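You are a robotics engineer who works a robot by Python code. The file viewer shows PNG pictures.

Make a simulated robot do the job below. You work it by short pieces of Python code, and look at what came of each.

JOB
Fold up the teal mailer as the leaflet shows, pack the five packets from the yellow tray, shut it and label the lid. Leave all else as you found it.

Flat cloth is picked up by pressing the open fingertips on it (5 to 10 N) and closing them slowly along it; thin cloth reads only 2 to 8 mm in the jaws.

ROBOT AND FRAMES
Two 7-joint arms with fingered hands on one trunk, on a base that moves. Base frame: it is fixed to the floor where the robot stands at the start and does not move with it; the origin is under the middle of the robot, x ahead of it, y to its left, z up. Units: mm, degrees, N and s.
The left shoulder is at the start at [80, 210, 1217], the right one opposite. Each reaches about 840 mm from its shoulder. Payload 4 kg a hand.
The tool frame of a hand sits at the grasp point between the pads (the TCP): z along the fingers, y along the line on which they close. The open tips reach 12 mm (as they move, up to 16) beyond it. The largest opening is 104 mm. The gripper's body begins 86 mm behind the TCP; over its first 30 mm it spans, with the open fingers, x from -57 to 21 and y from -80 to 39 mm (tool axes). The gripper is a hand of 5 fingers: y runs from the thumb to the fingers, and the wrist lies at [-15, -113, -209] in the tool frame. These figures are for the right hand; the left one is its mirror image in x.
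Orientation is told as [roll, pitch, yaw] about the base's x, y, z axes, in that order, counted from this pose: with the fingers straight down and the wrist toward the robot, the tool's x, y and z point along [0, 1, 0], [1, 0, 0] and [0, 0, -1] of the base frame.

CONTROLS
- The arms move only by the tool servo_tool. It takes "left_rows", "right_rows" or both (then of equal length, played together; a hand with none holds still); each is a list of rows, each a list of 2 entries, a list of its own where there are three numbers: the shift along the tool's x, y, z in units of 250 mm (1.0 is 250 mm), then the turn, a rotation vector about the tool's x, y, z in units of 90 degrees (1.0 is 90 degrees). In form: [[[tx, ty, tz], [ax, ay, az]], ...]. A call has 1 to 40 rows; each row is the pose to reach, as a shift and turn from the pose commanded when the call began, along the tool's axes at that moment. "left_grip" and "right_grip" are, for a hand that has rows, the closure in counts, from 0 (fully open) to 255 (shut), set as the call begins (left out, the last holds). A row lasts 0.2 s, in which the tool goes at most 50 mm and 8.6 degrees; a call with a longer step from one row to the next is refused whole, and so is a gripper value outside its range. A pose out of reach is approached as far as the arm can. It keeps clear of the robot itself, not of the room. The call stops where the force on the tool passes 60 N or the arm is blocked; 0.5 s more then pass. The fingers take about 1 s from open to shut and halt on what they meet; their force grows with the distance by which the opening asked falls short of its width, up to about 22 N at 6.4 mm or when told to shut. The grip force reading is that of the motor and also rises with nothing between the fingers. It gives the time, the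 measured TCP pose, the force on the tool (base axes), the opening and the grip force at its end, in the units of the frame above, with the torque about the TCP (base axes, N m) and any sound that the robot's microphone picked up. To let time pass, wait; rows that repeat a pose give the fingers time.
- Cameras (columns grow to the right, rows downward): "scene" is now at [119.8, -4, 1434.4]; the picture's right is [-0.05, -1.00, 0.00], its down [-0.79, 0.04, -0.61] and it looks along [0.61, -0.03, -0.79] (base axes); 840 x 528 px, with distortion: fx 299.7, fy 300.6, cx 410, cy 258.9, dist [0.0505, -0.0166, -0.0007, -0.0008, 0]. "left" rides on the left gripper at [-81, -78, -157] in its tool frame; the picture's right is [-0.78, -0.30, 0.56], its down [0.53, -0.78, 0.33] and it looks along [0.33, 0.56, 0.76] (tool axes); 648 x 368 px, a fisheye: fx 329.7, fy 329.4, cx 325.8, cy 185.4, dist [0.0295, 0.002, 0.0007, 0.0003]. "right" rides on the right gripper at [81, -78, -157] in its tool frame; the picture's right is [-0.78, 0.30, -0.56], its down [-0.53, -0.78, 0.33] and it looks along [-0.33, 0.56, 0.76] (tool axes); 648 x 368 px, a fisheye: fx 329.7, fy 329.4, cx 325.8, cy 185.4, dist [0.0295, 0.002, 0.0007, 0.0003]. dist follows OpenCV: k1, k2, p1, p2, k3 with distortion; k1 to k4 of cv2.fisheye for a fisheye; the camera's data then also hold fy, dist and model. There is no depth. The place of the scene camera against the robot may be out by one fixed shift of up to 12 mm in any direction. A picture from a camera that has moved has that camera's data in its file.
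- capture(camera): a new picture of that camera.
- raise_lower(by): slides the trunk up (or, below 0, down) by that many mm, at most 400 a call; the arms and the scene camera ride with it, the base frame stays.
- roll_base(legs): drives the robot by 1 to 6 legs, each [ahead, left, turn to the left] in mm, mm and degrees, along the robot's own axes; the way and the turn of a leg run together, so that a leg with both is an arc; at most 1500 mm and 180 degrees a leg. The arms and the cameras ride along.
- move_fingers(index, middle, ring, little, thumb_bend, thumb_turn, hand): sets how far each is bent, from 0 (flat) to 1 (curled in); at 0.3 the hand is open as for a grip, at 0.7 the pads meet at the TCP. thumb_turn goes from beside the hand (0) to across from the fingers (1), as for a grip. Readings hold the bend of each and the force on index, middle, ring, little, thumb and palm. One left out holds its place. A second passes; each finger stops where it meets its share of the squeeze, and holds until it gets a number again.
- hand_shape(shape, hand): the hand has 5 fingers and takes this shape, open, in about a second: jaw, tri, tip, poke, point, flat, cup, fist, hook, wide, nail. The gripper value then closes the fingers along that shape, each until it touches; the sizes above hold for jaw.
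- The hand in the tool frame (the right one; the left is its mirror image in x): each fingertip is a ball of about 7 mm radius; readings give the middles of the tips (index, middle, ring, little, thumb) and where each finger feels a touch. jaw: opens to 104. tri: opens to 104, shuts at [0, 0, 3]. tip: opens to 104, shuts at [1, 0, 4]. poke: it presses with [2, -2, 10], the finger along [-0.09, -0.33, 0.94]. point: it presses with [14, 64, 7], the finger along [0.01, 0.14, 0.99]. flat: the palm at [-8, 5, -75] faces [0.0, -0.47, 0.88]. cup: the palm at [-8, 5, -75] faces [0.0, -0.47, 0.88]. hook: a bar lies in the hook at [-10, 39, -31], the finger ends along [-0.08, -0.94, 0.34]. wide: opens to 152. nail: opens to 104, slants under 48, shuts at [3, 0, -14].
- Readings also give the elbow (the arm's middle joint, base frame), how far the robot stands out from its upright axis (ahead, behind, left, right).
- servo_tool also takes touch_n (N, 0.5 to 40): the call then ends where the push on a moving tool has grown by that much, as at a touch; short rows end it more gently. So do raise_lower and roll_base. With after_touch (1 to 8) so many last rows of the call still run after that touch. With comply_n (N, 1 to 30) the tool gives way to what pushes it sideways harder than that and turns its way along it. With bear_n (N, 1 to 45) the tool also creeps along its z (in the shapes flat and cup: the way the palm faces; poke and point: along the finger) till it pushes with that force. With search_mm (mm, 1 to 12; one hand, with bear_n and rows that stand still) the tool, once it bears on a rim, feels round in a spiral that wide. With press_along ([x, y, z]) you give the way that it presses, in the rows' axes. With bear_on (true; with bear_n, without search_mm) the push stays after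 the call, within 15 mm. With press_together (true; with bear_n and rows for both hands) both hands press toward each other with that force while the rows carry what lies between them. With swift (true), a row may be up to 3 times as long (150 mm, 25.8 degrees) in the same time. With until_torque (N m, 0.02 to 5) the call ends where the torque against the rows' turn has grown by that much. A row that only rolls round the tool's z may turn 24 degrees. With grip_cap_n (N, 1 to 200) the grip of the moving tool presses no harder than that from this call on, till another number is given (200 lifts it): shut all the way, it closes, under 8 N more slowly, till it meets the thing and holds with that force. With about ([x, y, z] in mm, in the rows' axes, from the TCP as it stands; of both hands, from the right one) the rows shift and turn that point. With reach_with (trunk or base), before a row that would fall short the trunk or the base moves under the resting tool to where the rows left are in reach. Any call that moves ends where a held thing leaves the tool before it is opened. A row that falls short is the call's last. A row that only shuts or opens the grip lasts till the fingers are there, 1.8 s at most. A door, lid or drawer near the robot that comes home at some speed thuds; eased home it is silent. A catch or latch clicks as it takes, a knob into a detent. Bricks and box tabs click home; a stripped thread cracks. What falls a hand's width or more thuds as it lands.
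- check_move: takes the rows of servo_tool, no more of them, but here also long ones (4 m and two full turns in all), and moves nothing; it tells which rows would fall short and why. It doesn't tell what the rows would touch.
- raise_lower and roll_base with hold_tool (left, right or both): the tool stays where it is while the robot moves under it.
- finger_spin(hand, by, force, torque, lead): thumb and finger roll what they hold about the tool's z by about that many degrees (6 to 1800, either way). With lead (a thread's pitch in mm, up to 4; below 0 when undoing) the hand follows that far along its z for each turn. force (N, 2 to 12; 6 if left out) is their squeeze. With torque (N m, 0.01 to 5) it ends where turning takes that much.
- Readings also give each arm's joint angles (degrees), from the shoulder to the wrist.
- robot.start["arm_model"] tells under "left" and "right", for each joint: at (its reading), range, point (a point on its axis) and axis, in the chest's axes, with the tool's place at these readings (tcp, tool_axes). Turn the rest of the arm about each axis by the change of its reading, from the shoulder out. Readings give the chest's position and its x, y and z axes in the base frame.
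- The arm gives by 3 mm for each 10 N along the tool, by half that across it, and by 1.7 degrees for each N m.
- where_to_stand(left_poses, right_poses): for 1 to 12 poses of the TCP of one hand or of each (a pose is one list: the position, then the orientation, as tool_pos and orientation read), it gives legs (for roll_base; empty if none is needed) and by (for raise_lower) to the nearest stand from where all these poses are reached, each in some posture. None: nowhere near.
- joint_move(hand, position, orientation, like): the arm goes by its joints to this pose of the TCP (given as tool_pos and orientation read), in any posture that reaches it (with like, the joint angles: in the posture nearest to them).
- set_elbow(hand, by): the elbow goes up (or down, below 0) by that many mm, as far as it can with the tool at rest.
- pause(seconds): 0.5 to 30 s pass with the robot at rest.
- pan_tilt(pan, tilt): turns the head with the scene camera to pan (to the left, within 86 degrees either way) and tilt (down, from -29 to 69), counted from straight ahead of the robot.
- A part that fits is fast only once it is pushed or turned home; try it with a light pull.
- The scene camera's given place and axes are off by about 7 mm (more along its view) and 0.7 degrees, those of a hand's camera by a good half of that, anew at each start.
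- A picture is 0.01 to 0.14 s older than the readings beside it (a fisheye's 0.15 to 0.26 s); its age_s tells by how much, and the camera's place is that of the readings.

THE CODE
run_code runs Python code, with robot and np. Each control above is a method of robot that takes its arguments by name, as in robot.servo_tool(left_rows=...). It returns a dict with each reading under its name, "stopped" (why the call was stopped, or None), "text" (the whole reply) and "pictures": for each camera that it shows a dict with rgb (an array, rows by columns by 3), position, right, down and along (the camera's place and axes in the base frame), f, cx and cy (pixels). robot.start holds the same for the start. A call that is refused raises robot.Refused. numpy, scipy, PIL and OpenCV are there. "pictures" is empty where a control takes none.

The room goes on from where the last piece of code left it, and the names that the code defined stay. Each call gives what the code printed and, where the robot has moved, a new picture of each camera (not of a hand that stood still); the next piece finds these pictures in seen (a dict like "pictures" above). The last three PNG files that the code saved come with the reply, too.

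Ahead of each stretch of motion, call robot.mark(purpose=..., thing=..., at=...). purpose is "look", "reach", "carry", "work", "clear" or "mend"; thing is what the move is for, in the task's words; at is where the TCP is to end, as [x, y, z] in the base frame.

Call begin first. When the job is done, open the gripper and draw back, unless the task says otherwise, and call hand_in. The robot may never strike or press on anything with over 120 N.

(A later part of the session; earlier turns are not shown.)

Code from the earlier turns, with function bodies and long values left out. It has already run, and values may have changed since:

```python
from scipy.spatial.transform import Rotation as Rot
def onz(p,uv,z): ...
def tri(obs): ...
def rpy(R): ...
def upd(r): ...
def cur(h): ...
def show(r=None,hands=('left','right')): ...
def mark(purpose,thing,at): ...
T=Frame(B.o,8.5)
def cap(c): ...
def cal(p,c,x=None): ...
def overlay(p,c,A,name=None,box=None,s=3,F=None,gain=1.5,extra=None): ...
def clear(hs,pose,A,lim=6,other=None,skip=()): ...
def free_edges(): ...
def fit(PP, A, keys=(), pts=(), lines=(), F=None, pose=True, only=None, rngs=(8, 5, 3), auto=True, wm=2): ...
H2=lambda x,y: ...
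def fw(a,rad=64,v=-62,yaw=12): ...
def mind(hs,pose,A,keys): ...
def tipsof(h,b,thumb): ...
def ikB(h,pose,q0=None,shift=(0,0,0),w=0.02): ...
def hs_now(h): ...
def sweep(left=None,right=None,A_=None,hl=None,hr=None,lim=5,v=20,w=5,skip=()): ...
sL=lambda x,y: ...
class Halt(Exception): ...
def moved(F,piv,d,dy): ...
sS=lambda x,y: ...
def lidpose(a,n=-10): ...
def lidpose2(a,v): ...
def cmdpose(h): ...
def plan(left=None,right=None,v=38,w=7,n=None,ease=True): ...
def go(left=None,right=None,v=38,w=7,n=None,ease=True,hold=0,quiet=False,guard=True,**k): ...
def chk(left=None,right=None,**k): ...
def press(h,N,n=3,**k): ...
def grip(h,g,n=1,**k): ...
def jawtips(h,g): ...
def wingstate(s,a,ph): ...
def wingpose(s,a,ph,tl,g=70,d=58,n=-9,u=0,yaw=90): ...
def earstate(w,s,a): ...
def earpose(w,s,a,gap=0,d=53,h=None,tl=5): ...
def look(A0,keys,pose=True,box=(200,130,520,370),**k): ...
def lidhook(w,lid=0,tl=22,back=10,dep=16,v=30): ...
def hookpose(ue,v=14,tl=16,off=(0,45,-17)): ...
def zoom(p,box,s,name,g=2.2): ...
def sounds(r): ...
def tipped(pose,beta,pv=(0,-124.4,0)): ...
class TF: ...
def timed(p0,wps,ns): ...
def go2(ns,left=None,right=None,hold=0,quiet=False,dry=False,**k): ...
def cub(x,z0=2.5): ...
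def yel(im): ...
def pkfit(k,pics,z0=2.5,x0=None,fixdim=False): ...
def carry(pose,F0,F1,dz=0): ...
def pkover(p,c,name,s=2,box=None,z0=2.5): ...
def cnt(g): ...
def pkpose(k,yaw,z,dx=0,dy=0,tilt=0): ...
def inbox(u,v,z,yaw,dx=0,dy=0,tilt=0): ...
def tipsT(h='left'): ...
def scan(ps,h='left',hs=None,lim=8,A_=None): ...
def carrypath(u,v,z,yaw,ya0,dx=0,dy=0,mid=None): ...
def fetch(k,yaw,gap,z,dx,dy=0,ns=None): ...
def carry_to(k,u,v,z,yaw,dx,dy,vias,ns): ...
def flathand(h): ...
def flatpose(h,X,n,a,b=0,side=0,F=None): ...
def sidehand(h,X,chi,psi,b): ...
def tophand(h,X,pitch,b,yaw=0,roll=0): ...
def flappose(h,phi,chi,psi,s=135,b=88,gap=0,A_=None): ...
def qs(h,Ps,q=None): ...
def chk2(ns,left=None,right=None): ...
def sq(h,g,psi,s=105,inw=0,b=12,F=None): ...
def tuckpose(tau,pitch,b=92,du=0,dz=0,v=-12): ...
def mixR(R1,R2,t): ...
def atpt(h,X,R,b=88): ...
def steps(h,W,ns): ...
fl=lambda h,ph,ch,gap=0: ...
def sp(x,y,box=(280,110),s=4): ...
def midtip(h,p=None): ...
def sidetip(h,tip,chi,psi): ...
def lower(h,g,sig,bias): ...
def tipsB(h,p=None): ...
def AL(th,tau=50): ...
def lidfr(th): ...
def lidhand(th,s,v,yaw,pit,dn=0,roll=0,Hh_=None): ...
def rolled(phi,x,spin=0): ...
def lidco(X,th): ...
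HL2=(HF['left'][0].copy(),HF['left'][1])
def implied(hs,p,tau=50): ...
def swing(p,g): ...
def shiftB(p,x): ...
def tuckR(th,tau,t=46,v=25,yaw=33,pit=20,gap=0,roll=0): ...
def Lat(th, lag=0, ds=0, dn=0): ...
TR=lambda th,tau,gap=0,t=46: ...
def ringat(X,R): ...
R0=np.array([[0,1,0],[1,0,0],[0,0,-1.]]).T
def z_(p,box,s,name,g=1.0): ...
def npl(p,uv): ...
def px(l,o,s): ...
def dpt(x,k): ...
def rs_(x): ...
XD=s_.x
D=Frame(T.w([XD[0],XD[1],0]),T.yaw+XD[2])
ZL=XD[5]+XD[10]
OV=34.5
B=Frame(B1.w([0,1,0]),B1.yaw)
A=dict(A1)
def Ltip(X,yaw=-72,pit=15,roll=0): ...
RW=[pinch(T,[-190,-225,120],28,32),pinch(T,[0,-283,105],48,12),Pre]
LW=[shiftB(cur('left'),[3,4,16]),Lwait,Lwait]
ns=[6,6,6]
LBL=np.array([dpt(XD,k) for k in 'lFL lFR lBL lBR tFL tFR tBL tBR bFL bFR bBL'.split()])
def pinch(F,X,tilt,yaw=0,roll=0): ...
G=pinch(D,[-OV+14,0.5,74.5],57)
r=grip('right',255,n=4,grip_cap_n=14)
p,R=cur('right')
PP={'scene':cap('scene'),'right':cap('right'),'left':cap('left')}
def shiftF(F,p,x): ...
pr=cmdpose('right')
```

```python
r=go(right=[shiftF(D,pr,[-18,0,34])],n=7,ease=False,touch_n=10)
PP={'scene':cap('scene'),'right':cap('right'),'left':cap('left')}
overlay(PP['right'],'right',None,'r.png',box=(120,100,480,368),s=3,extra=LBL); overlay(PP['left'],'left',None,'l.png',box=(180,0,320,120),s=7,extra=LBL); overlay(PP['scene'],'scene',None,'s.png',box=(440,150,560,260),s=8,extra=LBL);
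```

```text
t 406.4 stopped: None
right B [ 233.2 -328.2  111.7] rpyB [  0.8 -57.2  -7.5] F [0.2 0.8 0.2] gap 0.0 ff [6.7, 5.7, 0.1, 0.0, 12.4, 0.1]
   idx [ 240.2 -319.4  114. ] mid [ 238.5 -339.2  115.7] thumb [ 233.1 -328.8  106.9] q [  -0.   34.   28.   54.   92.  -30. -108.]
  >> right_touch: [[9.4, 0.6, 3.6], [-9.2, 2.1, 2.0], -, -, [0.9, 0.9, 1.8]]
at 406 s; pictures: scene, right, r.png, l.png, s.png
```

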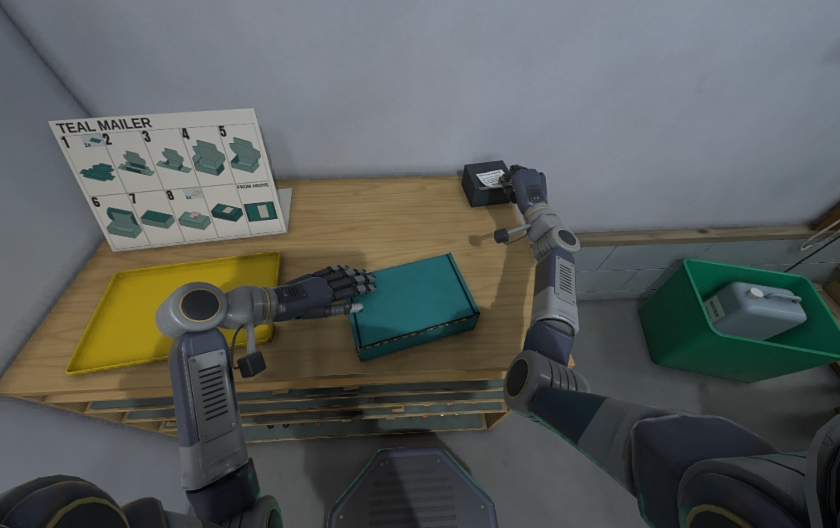

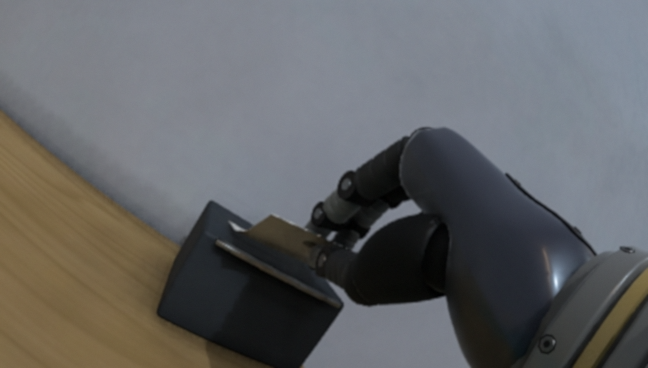

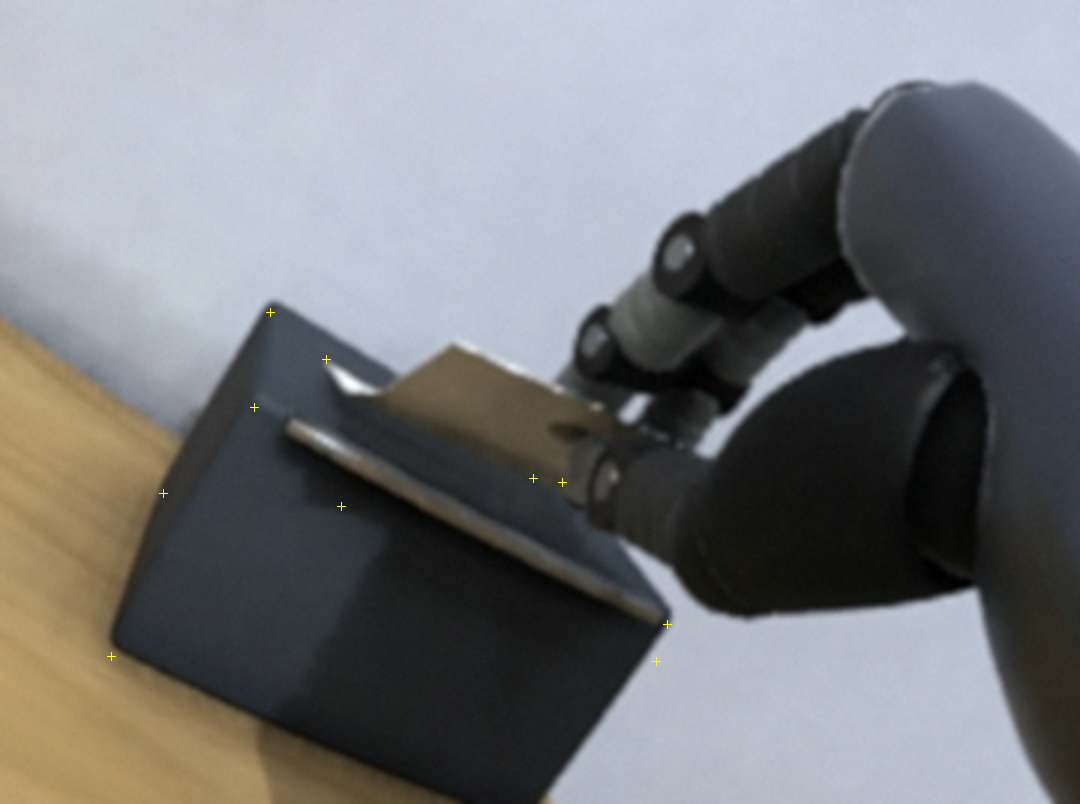

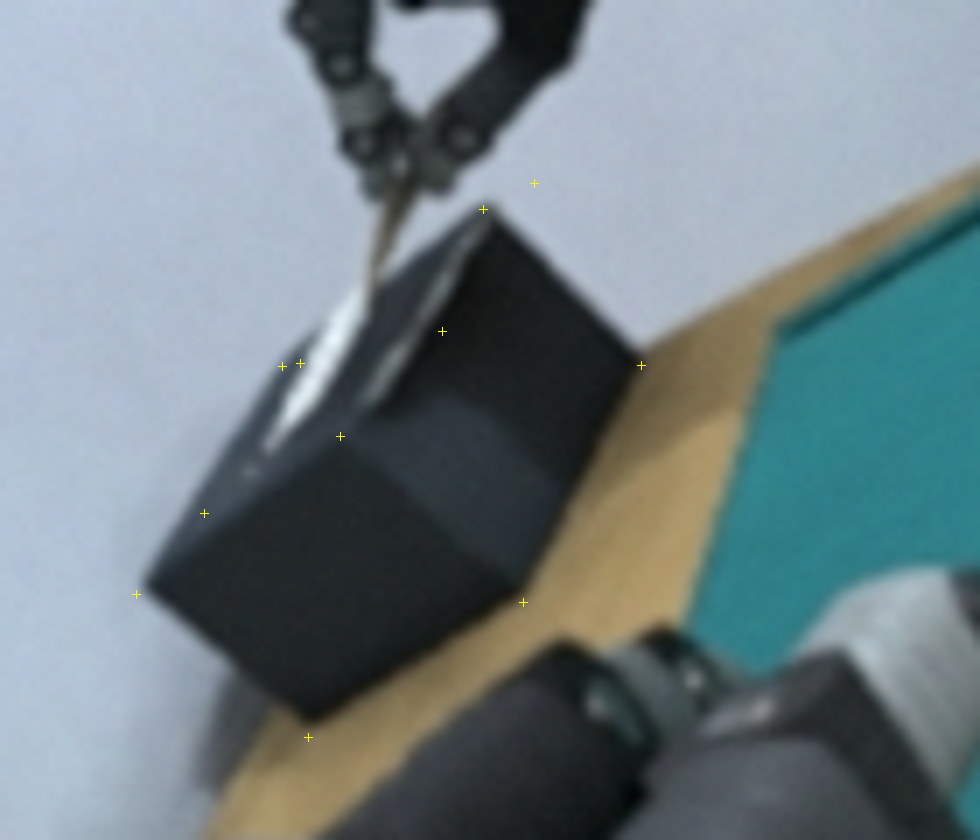

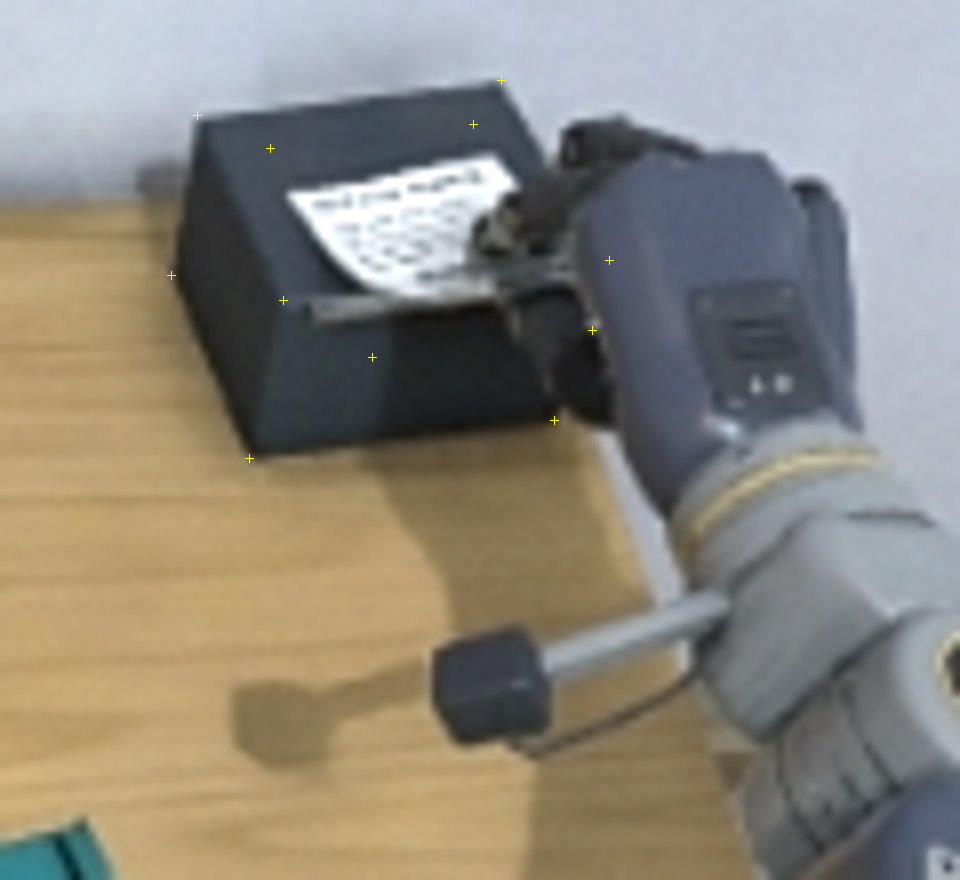

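```python
Hov=pinch(B,[-46,-20,172],66)
RW=[pinch(D,[-75,6,165],60),pinch(T,[20,-170,182],64,11),Hov]
ns=[4,5,7]; steps('right',RW,ns); chk2(ns,right=RW)
ps={'right':timed(cmdpose('right'),RW,ns)}
print(scan(ps,'right',hs_now('right'),lim=45))
q=None
for p in ps['right'][::3]+[Hov,pinch(B,[-44,-20,110],62),pinch(B,[-44,-20,105],70)]: q,e=ikB('right',p,q); print(np.round(q),round(e,1),np.round(B.l(p[0])))
```

```text
[(8, np.float64(0.3)), (19, np.float64(0.7)), (22, np.float64(0.9)), (18, np.float64(0.9)), (24, np.float64(0.9)), (38, np.float64(1.2)), (45, np.float64(1.4)), (45, np.float64(1.3)), (38, np.float64(0.9)), (35, np.float64(0.7)), (38, np.float64(0.7)), (38, np.float64(0.7)), (35, np.float64(0.6)), (29, np.float64(0.5)), (20, np.float64(0.3)), (7, np.float64(0.1))]
[ 4  9 16] every row is in reach
{'other': (106, 15)}
[  -0.   34.   28.   55.   91.  -30. -106.] 0.0 [ 230. -328.  119.]
[ -2.  28.  26.  71.  82. -30. -91.] 0.0 [ 197. -318.  166.]
[ -8.   8.  23.  93.  85. -24. -84.] 0.0 [ 119. -248.  180.]
[  -4.  -12.    5.  110.  108.  -13. -104.] 0.0 [  42. -160.  183.]
[  26.  -34.  -28.  117.  124.  -21. -138.] 0.0 [-20. -68. 177.]
[  30.  -47.  -33.  117.  127.  -30. -151.] 0.0 [-49. -20. 173.]
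[  30.  -47.  -33.  117.  127.  -30. -151.] 0.0 [-49. -20. 173.]
[  33.  -45.  -31.  108.  128.  -33. -153.] 0.0 [-47. -20. 111.]
[  37.  -43.  -30.  100.  134.  -47. -158.] 0.0 [-47. -20. 106.]
at 406 s; pictures: scene
```

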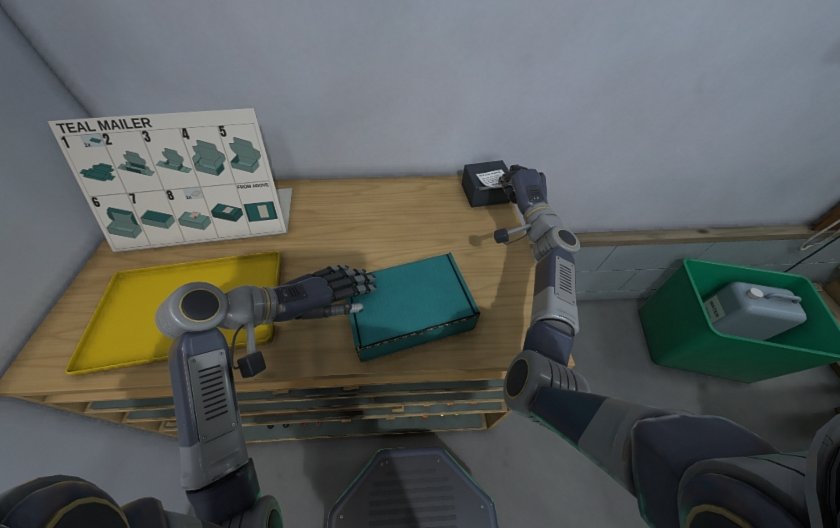

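```python
r=go2(ns,right=RW)
PP={'scene':cap('scene'),'right':cap('right'),'left':cap('left')}
TG=B.w([(57,18,78),(57,-58,78),(-57,-58,77),(-57,18,77)])
overlay(PP['right'],'right',None,'r.png',s=2,extra=TG); overlay(PP['left'],'left',None,'l.png',s=2,extra=TG); overlay(PP['scene'],'scene',None,'s.png',box=(330,240,510,380),s=6,extra=TG);
```

```text
t 411.1 stopped: None
right B [-47.8 -20.8 171.4] rpyB [ -0.4 -65.7   0.1] F [0.3 0.3 0.5] gap 0.0 ff [6.5, 5.4, 0.1, 0.0, 11.1, 0.0]
   idx [-42.5 -10.6 173. ] mid [-41.9 -31.1 176.5] thumb [-47.2 -21.5 166.6] q [  21.  -43.  -31.  118.  142.  -24. -163.]
  >> right_touch: [[8.9, 0.4, 4.5], [-9.6, 1.9, 2.9], -, -, [1.1, 0.4, 3.4]]
at 411 s; pictures: scene, right, r.png, l.png, s.png
```

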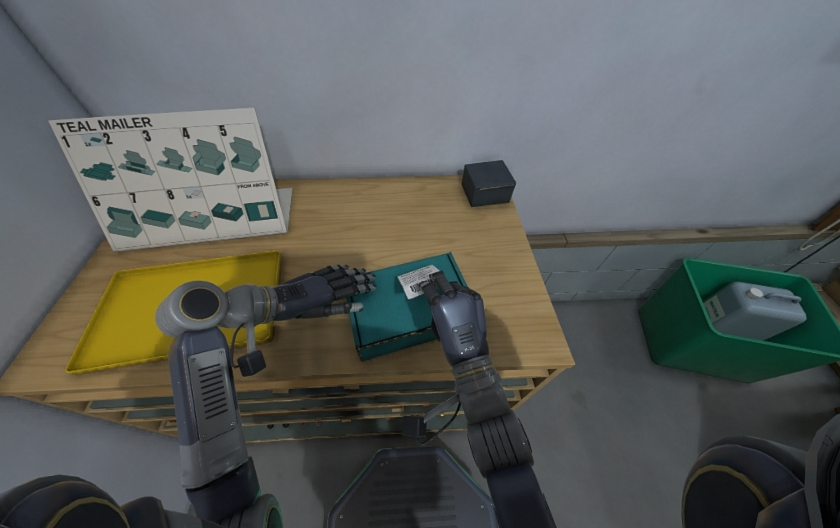

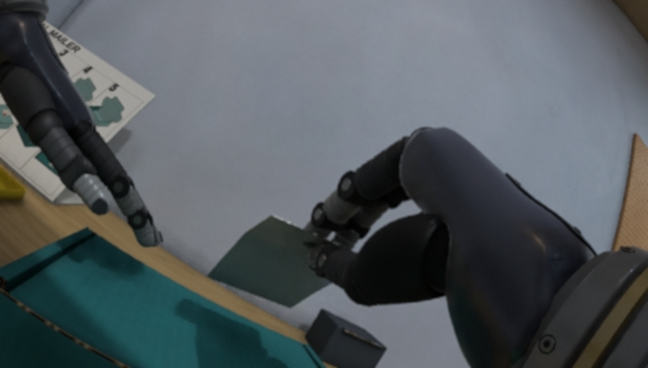

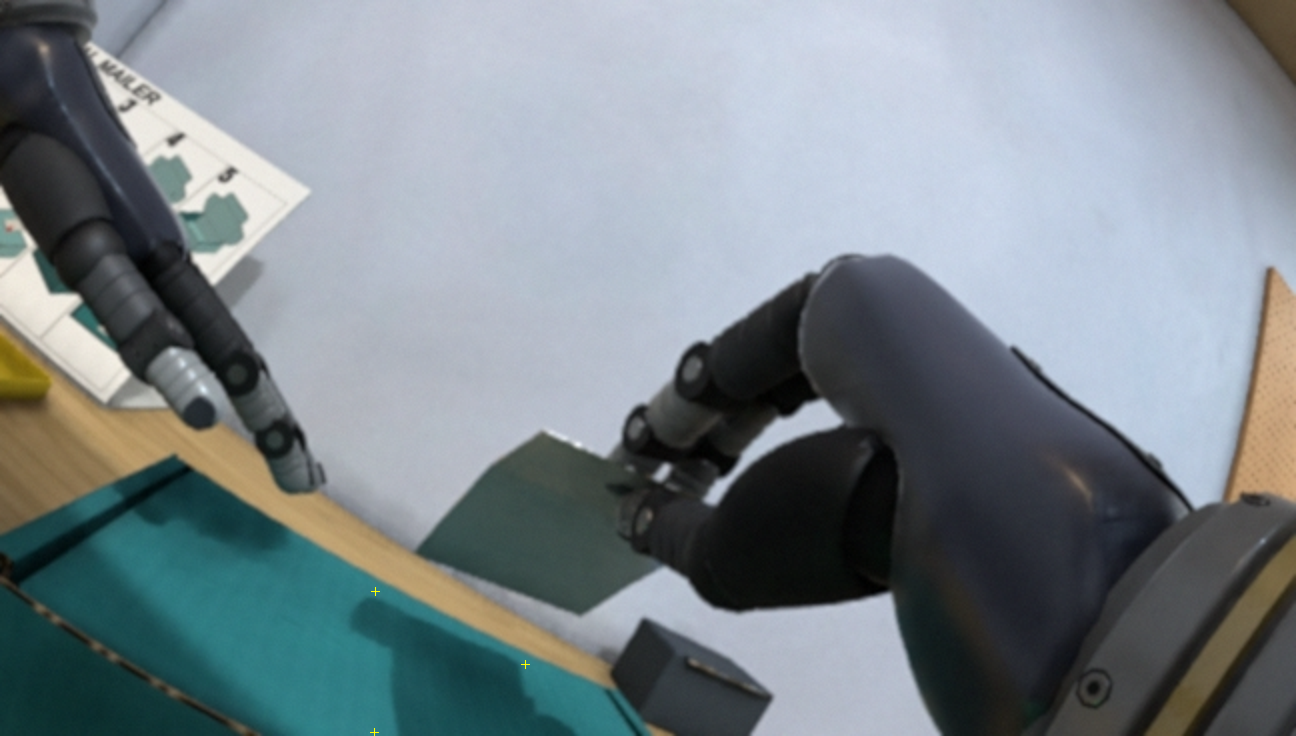

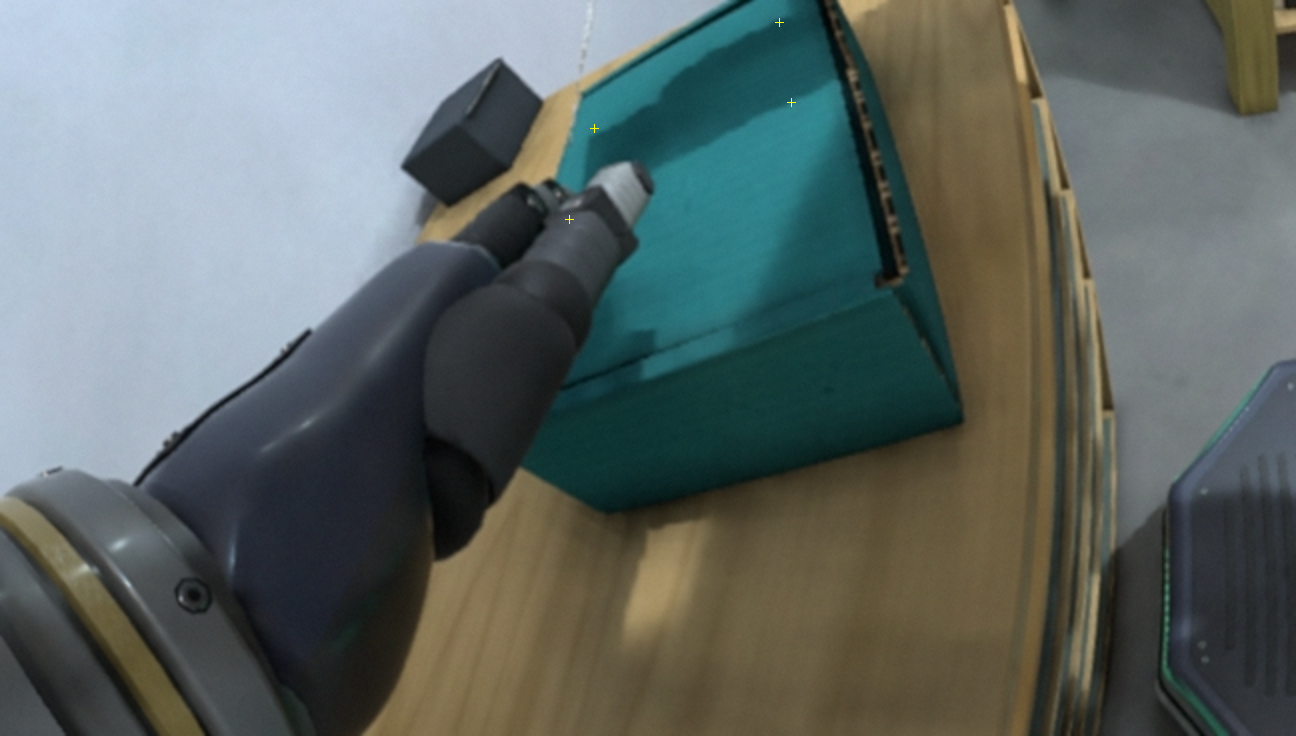

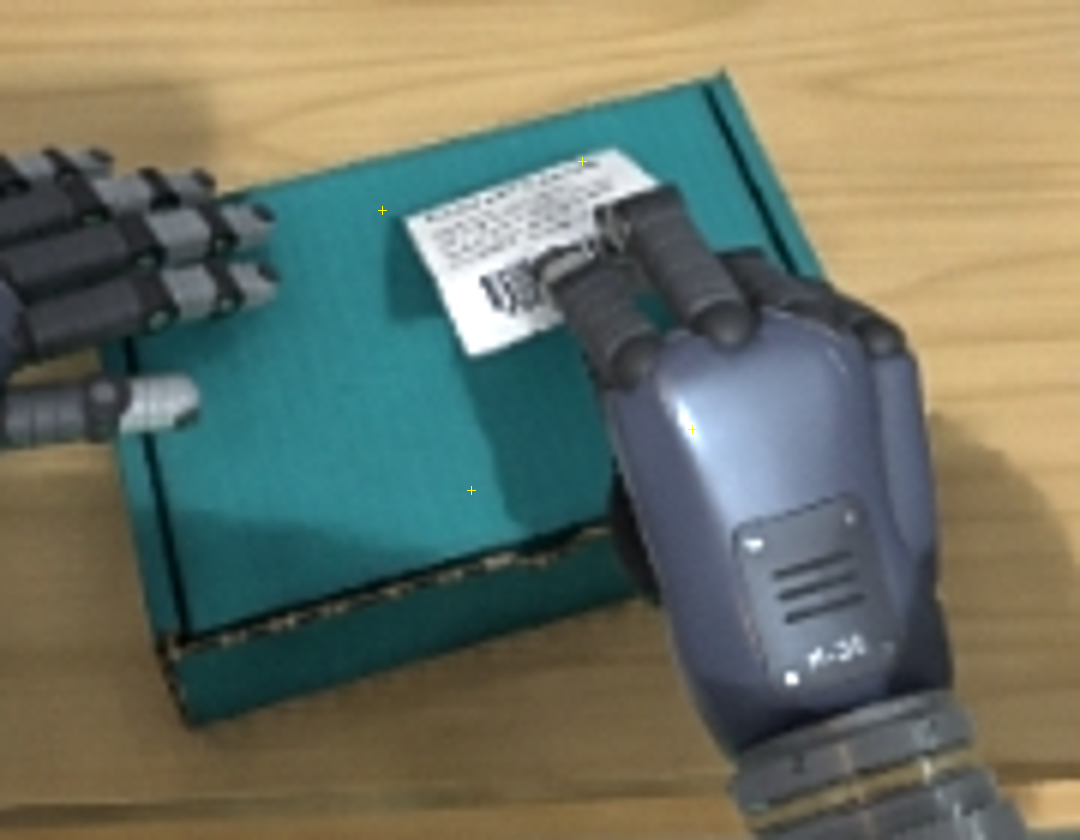

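```python
qS=cal(PP['scene'],'scene'); qR=cal(PP['right'],'right'); qL=cal(PP['left'],'left')
LC={}
for nm,rr,ss in (('farL',(417,552),(404,219)),('farR',(582,614),(618,150)),('nearL',(544,431),(471,358))):
    X_,e_=tri([(qR,px([rr],(0,0),2)[0]),(qS,px([ss],(330,240),6)[0])]); LC[nm]=B.l(X_); print(nm,LC[nm],e_)
print(np.linalg.norm(LC['farL']-LC['farR']),np.linalg.norm(LC['farL']-LC['nearL']))
for nm,ss in (('lidBR',(703,86)),('wallBR',(724,72)),('lidFL',(188,642)),('wallFL',(163,648)),('botFL',(192,727))):
    print(nm,B.l(onz(qS,np.array(px([ss],(330,240),6)),T.o[2]+(0 if nm[0]=='b' else 77))))
for nm,ss in (('wallBL',(176,455)),('lidBL',(192,470)),('lidBR',(607,690))):
    print(nm,B.l(onz(qR,np.array(px([ss],(0,0),2)),T.o[2]+77.5)))
print(B.l(tri([(qR,px([(607,690)],(0,0),2)[0]),(qS,px([(703,86)],(330,240),6)[0])])[0]))
overlay(PP['scene'],'scene',A,'s.png',box=(330,240,510,380),s=6); overlay(PP['right'],'right',A,'r.png',s=2);
```

```text
farL [ 30.8  15.9 108.2] [array([-0.1, -0.1]), array([ 0., -0.])]
farR [ 32.7 -59.5 116. ] [array([1.5, 0.9]), array([-0.7, -0.1])]
nearL [-62.2  20.1 171.1] [array([1.5, 0.9]), array([-0.5,  0. ])]
75.79958295203015 112.29229033720321
lidBR [[  78.  -113.4   77. ]]
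wallBR [[  82.1 -123.6   77. ]]
lidFL [[-79.8 115.3  77. ]]
wallFL [[-79.5 122.9  77. ]]
botFL [[-76.5 123.3   0. ]]
wallBL [[ 79.6 123.5  77.5]]
lidBL [[ 74.  112.9  77.5]]
lidBR [[  72.  -110.6   77.5]]
[  78.9 -114.3   75.5]
at 411 s; pictures: s.png, r.png
```

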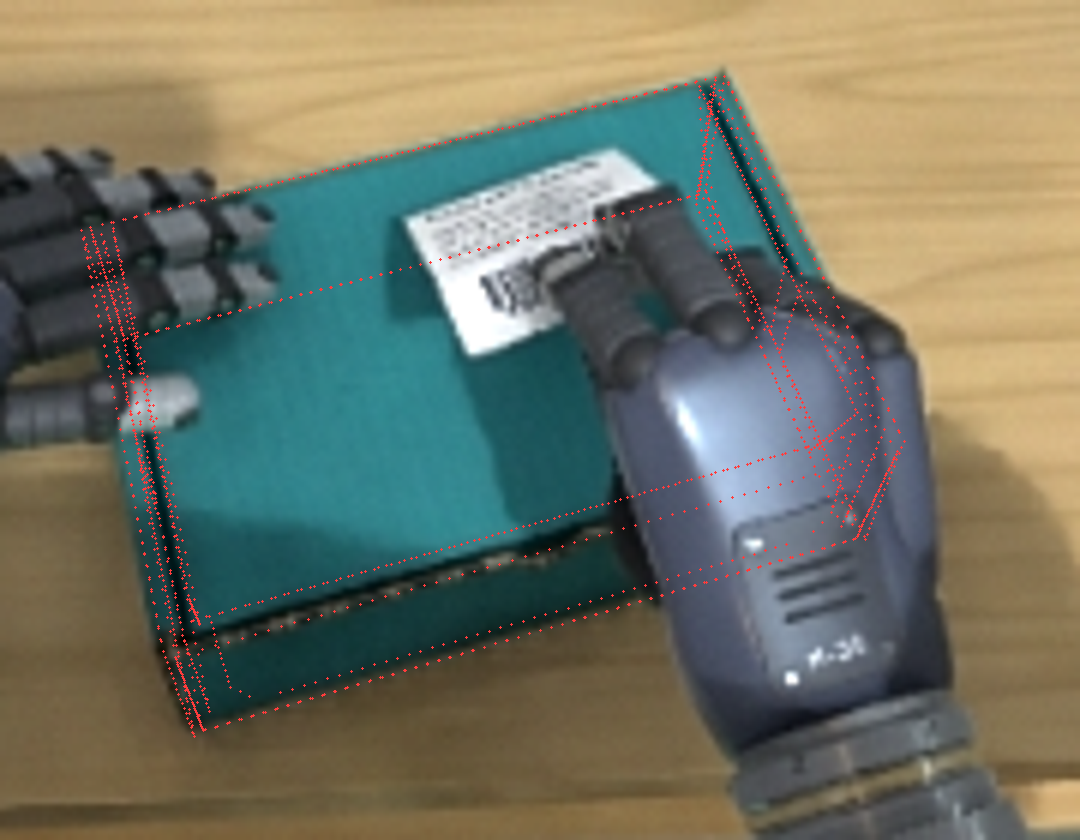

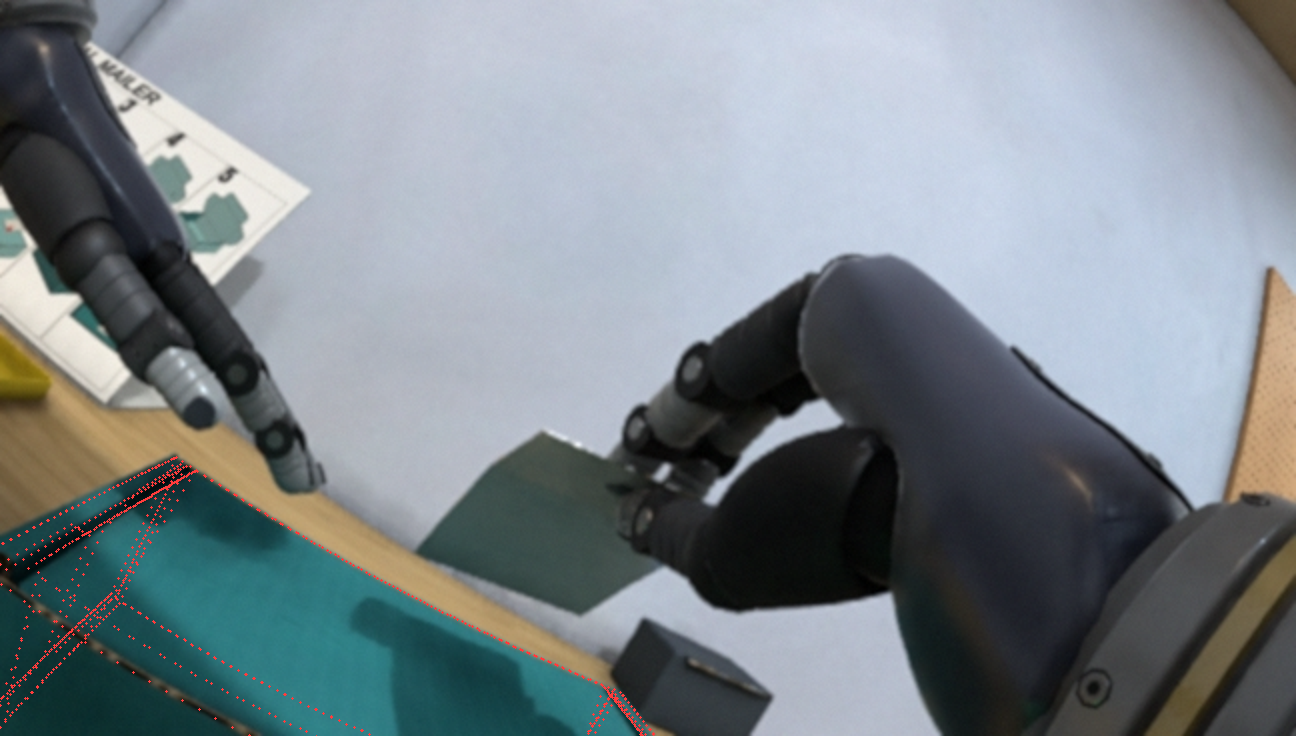

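```python
PR=cur('right'); ew=LC['farL']-LC['farR']; ew/=np.linalg.norm(ew); far=(LC['farL']+LC['farR'])/2
el=LC['farL']-LC['nearL']; el-=ew*(el@ew); el/=np.linalg.norm(el); print(ew,el,np.degrees(np.arcsin(el[2])))
Rc=Rot.align_vectors([[0,1,0],[np.hypot(el[0],el[1]),0,el[2]]],[ew,el])[0]; print(np.degrees(Rc.as_rotvec()))
Mw=B.R@Rc.as_matrix()@B.R.T
def farat(X): return B.w(X)+Mw@(PR[0]-B.w(far)),Mw@PR[1]
Td=farat([57,-20,77.5]); pin=B.l(Td[0]+Td[1]@[0,0,3.]); print('pinch at touchdown',pin)
def pinat(X,dt):
    R=B.R@Rot.from_euler('y',dt,degrees=True).as_matrix()@B.R.T@Td[1]; return B.w(X)-R@[0,0,3.],R
RW=[farat([57,-20,90]),Td,pinat([-28,pin[1],126],3),pinat([-33.5,pin[1],114],7)]
ns=[4,2,2,2]; chk2(ns,right=RW)
for p in RW: print(np.round(ikB('right',p)[0]),rpy(B.R.T@p[1]),clear(hs_now('right'),p,A,lim=16))
```

```text
[-0.   1.  -0.1] [ 0.8 -0.  -0.6] -34.054271966810575
[ 5.9 -0.1 -1.4]
pinch at touchdown [-19.9 -23.  135.3]
[ 4  6  8 10] every row is in reach
[  29.  -39.  -36.  110.  146.  -25. -162.] [ 13.6 -65.1 -14.1] {}
[  29.  -38.  -35.  108.  147.  -27. -163.] [ 13.6 -65.1 -14.1] {}
[  27.  -40.  -34.  109.  146.  -25. -162.] [ 12.1 -62.2 -12.7] {}
[  26.  -41.  -33.  111.  145.  -20. -161.] [ 10.4 -58.3 -11.2] {}
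at 411 s; pictures: scene
```

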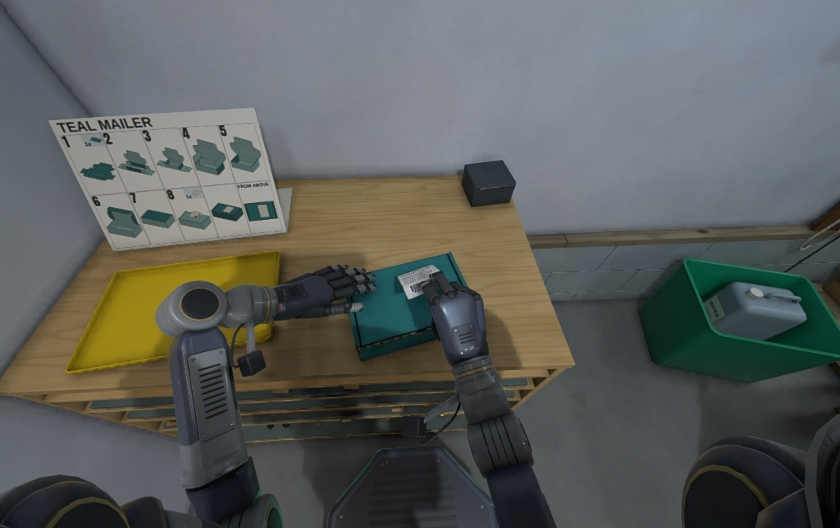

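```python
RW=[farat([57,-20,89]),Td,pinat([-26.5,pin[1],125],3),pinat([-33.3,pin[1],109],7)]
print(clear(hs_now('right'),RW[-1],A,lim=20))
mark('carry','label',RW[-1][0])
r=go2([4,2,2,3],right=RW)
PP={'scene':cap('scene'),'right':cap('right'),'left':cap('left')}
overlay(PP['right'],'right',None,'r.png',s=2,extra=TG); overlay(PP['left'],'left',None,'l.png',box=(240,0,480,160),s=5,extra=TG); overlay(PP['scene'],'scene',None,'s.png',box=(330,240,510,380),s=6,extra=TG);
```

```text
{'lid:thumb3': 19}
t 413.8 stopped: None
right B [-36.5 -22.7 111.2] rpyB [ 10.4 -58.7 -11.5] F [0.  0.3 0.4] gap 0.0 ff [7.2, 5.6, 0.0, 0.1, 12.1, 0.1]
   idx [-30.1 -14.1 113.8] mid [-31.3 -32.2 113.6] thumb [-35.7 -21.  106.1] q [  23.  -40.  -32.  110.  152.  -21. -167.]
  >> right_touch: [[7.4, -1.2, 4.6], [-8.4, 1.1, 3.1], -, -, [0.4, -0.3, 2.9]]
at 414 s; pictures: scene, right, r.png, l.png, s.png
```

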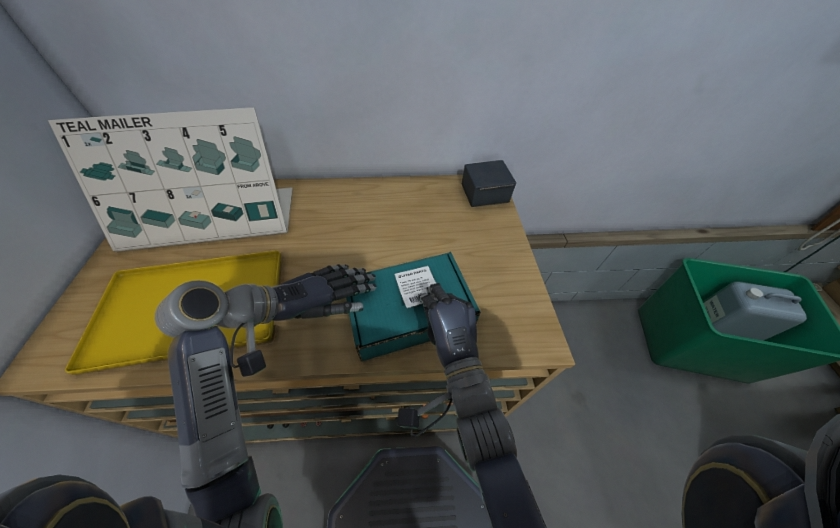

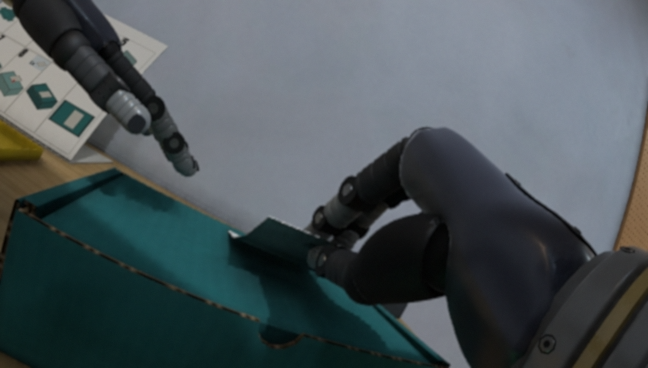

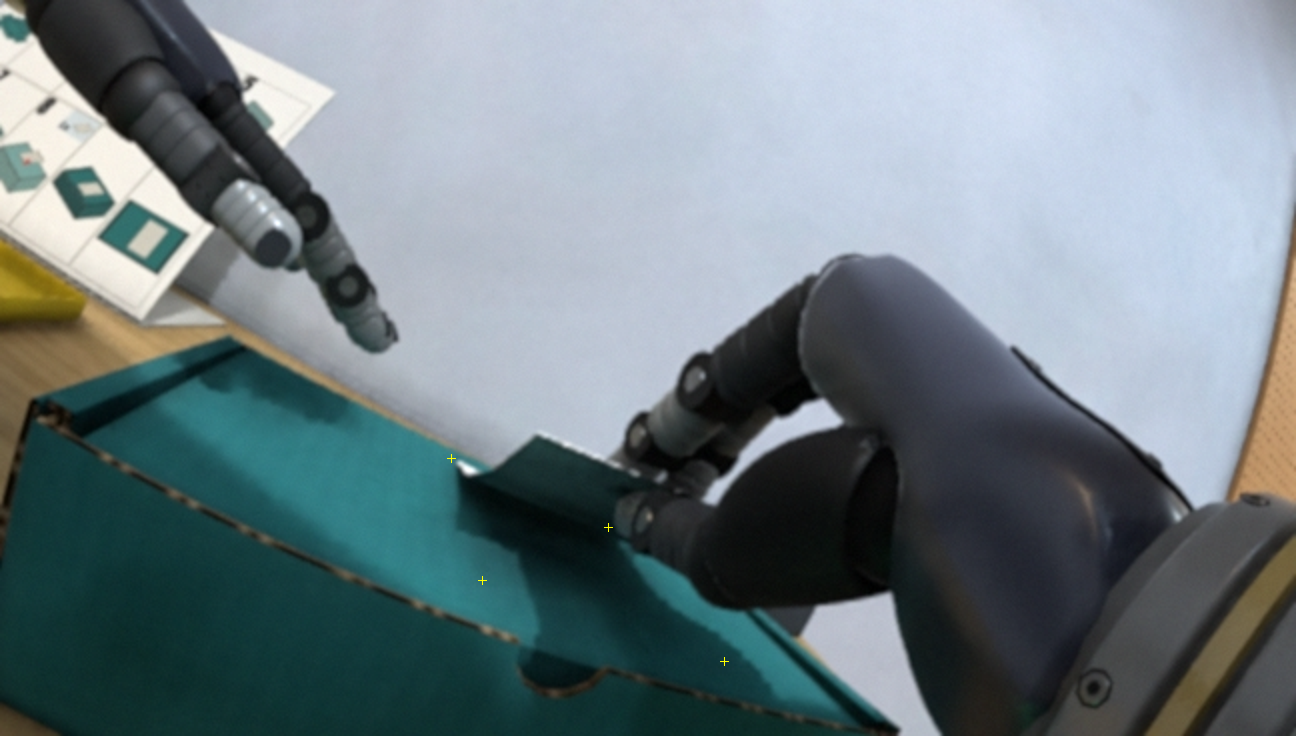

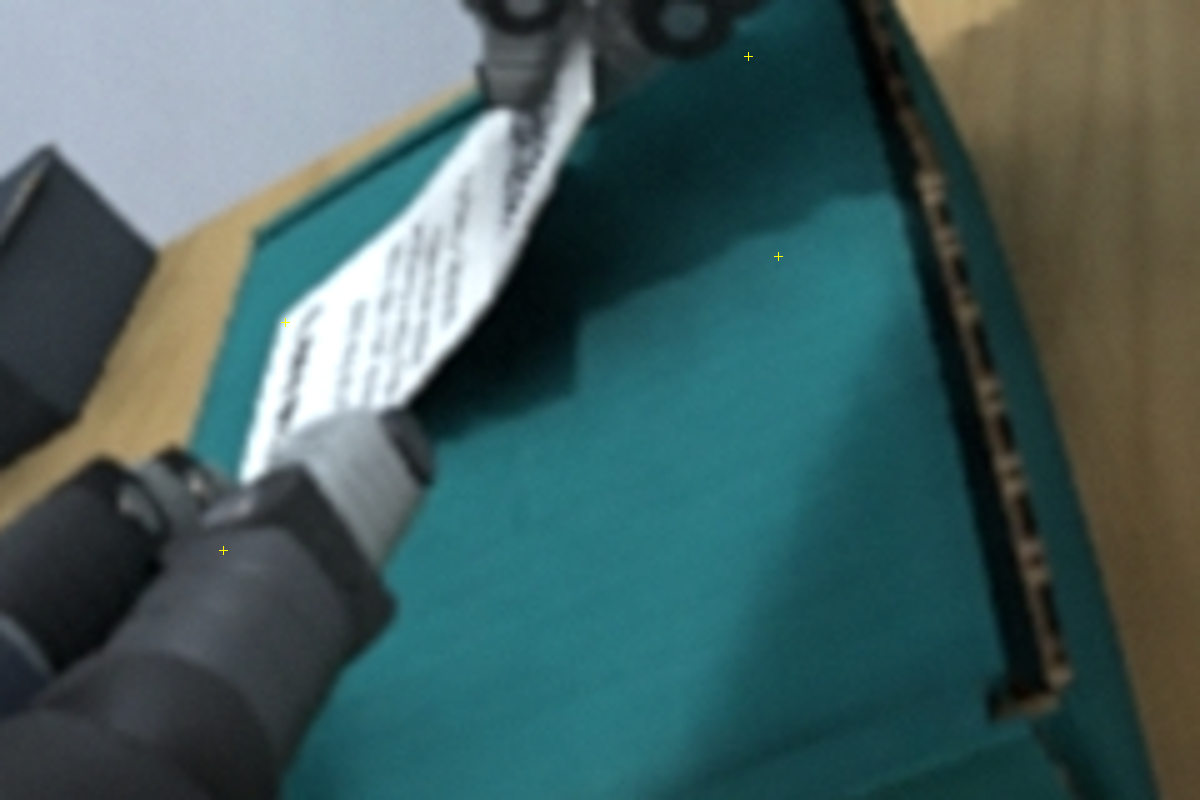

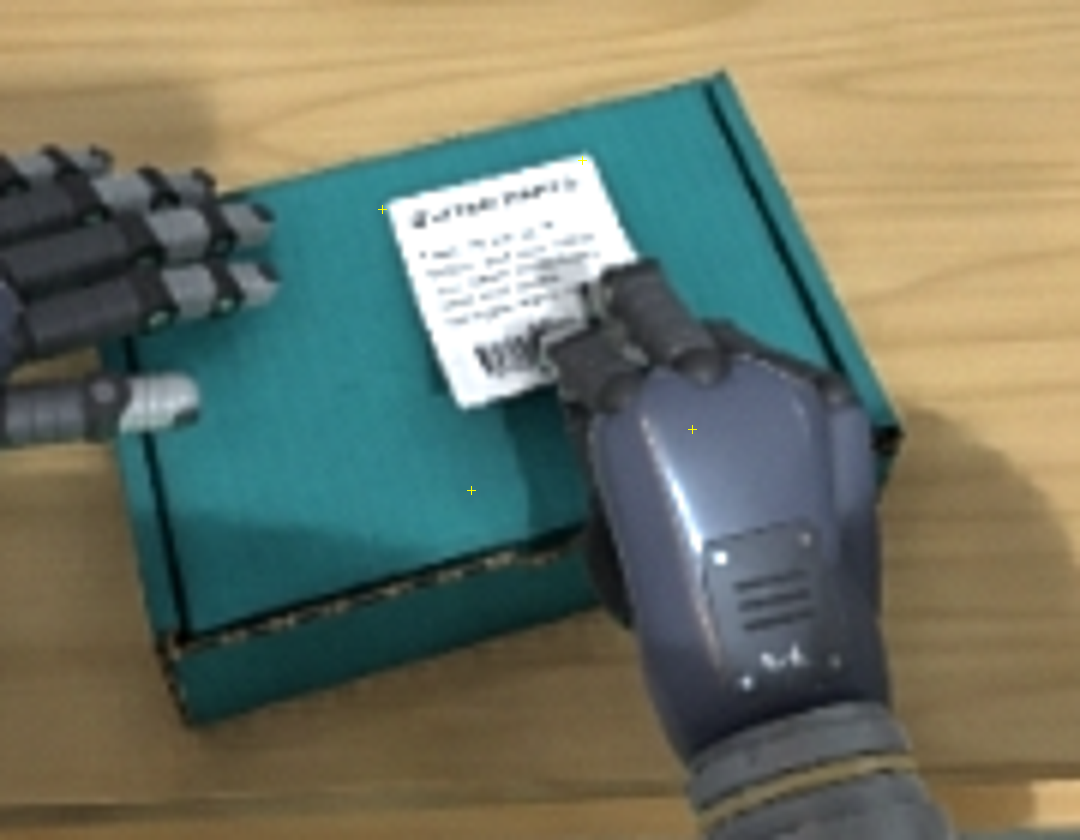

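```python
LW=[Ltip([47,10,106],-76,17),Ltip([47,-16,95],-78,18)]
ps={'left':timed(cmdpose('left'),LW,[2,2])}; print(scan(ps,'left',HL2,lim=10),clear(HL2,Ltip([47,-16,84],-78,18),A,lim=4,other=(hs_now('right'),cur('right'))))
mark('work','label',Ltip([47,-16,84],-78,18)[0])
go2([2,2],left=LW,quiet=True)
r=go(left=[Ltip([47,-16,76],-78,18)],n=5,ease=False,touch_n=5); show(r,['right']); print(tipsB('left'))
PP={'scene':cap('scene'),'right':cap('right'),'left':cap('left')}
overlay(PP['right'],'right',None,'r.png',s=2,extra=TG); overlay(PP['scene'],'scene',None,'s.png',box=(330,240,510,380),s=6,extra=TG);
```

```text
{'other': (27, 3), 'lid:middle3': (9, 3)} {'lid:index3': 2, 'lid:middle3': -2, 'lid:ring3': 2, 'other:thumb3-index3': 29}
t 416.7 stopped: stopped in row 5 (left hand): the force on the tool changed by as much as was asked; the commanded pose now lies on the row's line, as far along as the tool got
left B [16.  79.3 41. ] rpyB [  0.1 -11.1 -77.9] F [-0.1  0.2  3.9] gap 0.0 ff [0.3, 2.5, 0.0, 0.0, 0.0, 0.0]
   idx [ 23.1 -11.3  82.8] mid [ 48.2 -17.9  82.8] thumb [-14.2  25.9  98.2] q [ 17.  11. -19. 102.  44. -85. -55.]
  >> left_touch: [[-11.8, 94.9, -17.2], [11.6, 107.6, -16.0], -, -, -]
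  >> right_touch: [[7.6, -1.0, 3.5], [-8.7, 1.3, 3.0], -, -, [-0.7, -1.1, 3.0]]
t 416.7 stopped: stopped in row 5 (left hand): the force on the tool changed by as much as was asked; the commanded pose now lies on the row's line, as far along as the tool got
right B [-36.3 -22.9 111.4] rpyB [ 10.4 -58.7 -11.5] F [ 1.   0.6 -0.6] gap 0.0 ff [7.2, 5.4, 0.0, 0.0, 12.3, 0.0]
   idx [-29.9 -14.3 114. ] mid [-31.1 -32.4 113.8] thumb [-35.4 -21.2 106.3] q [  23.  -40.  -32.  110.  152.  -21. -167.]
  >> left_touch: [[-11.8, 94.9, -17.2], [11.6, 107.6, -16.0], -, -, -]
  >> right_touch: [[7.6, -1.0, 3.5], [-8.7, 1.3, 3.0], -, -, [-0.7, -1.1, 3.0]]
[[ 23.1 -11.3  82.8]
 [ 48.2 -17.9  82.8]
 [ 66.9  -2.9  83.7]
 [ 83.5  25.4  91.5]
 [-14.2  25.9  98.2]]
at 417 s; pictures: scene, left, r.png, s.png
```

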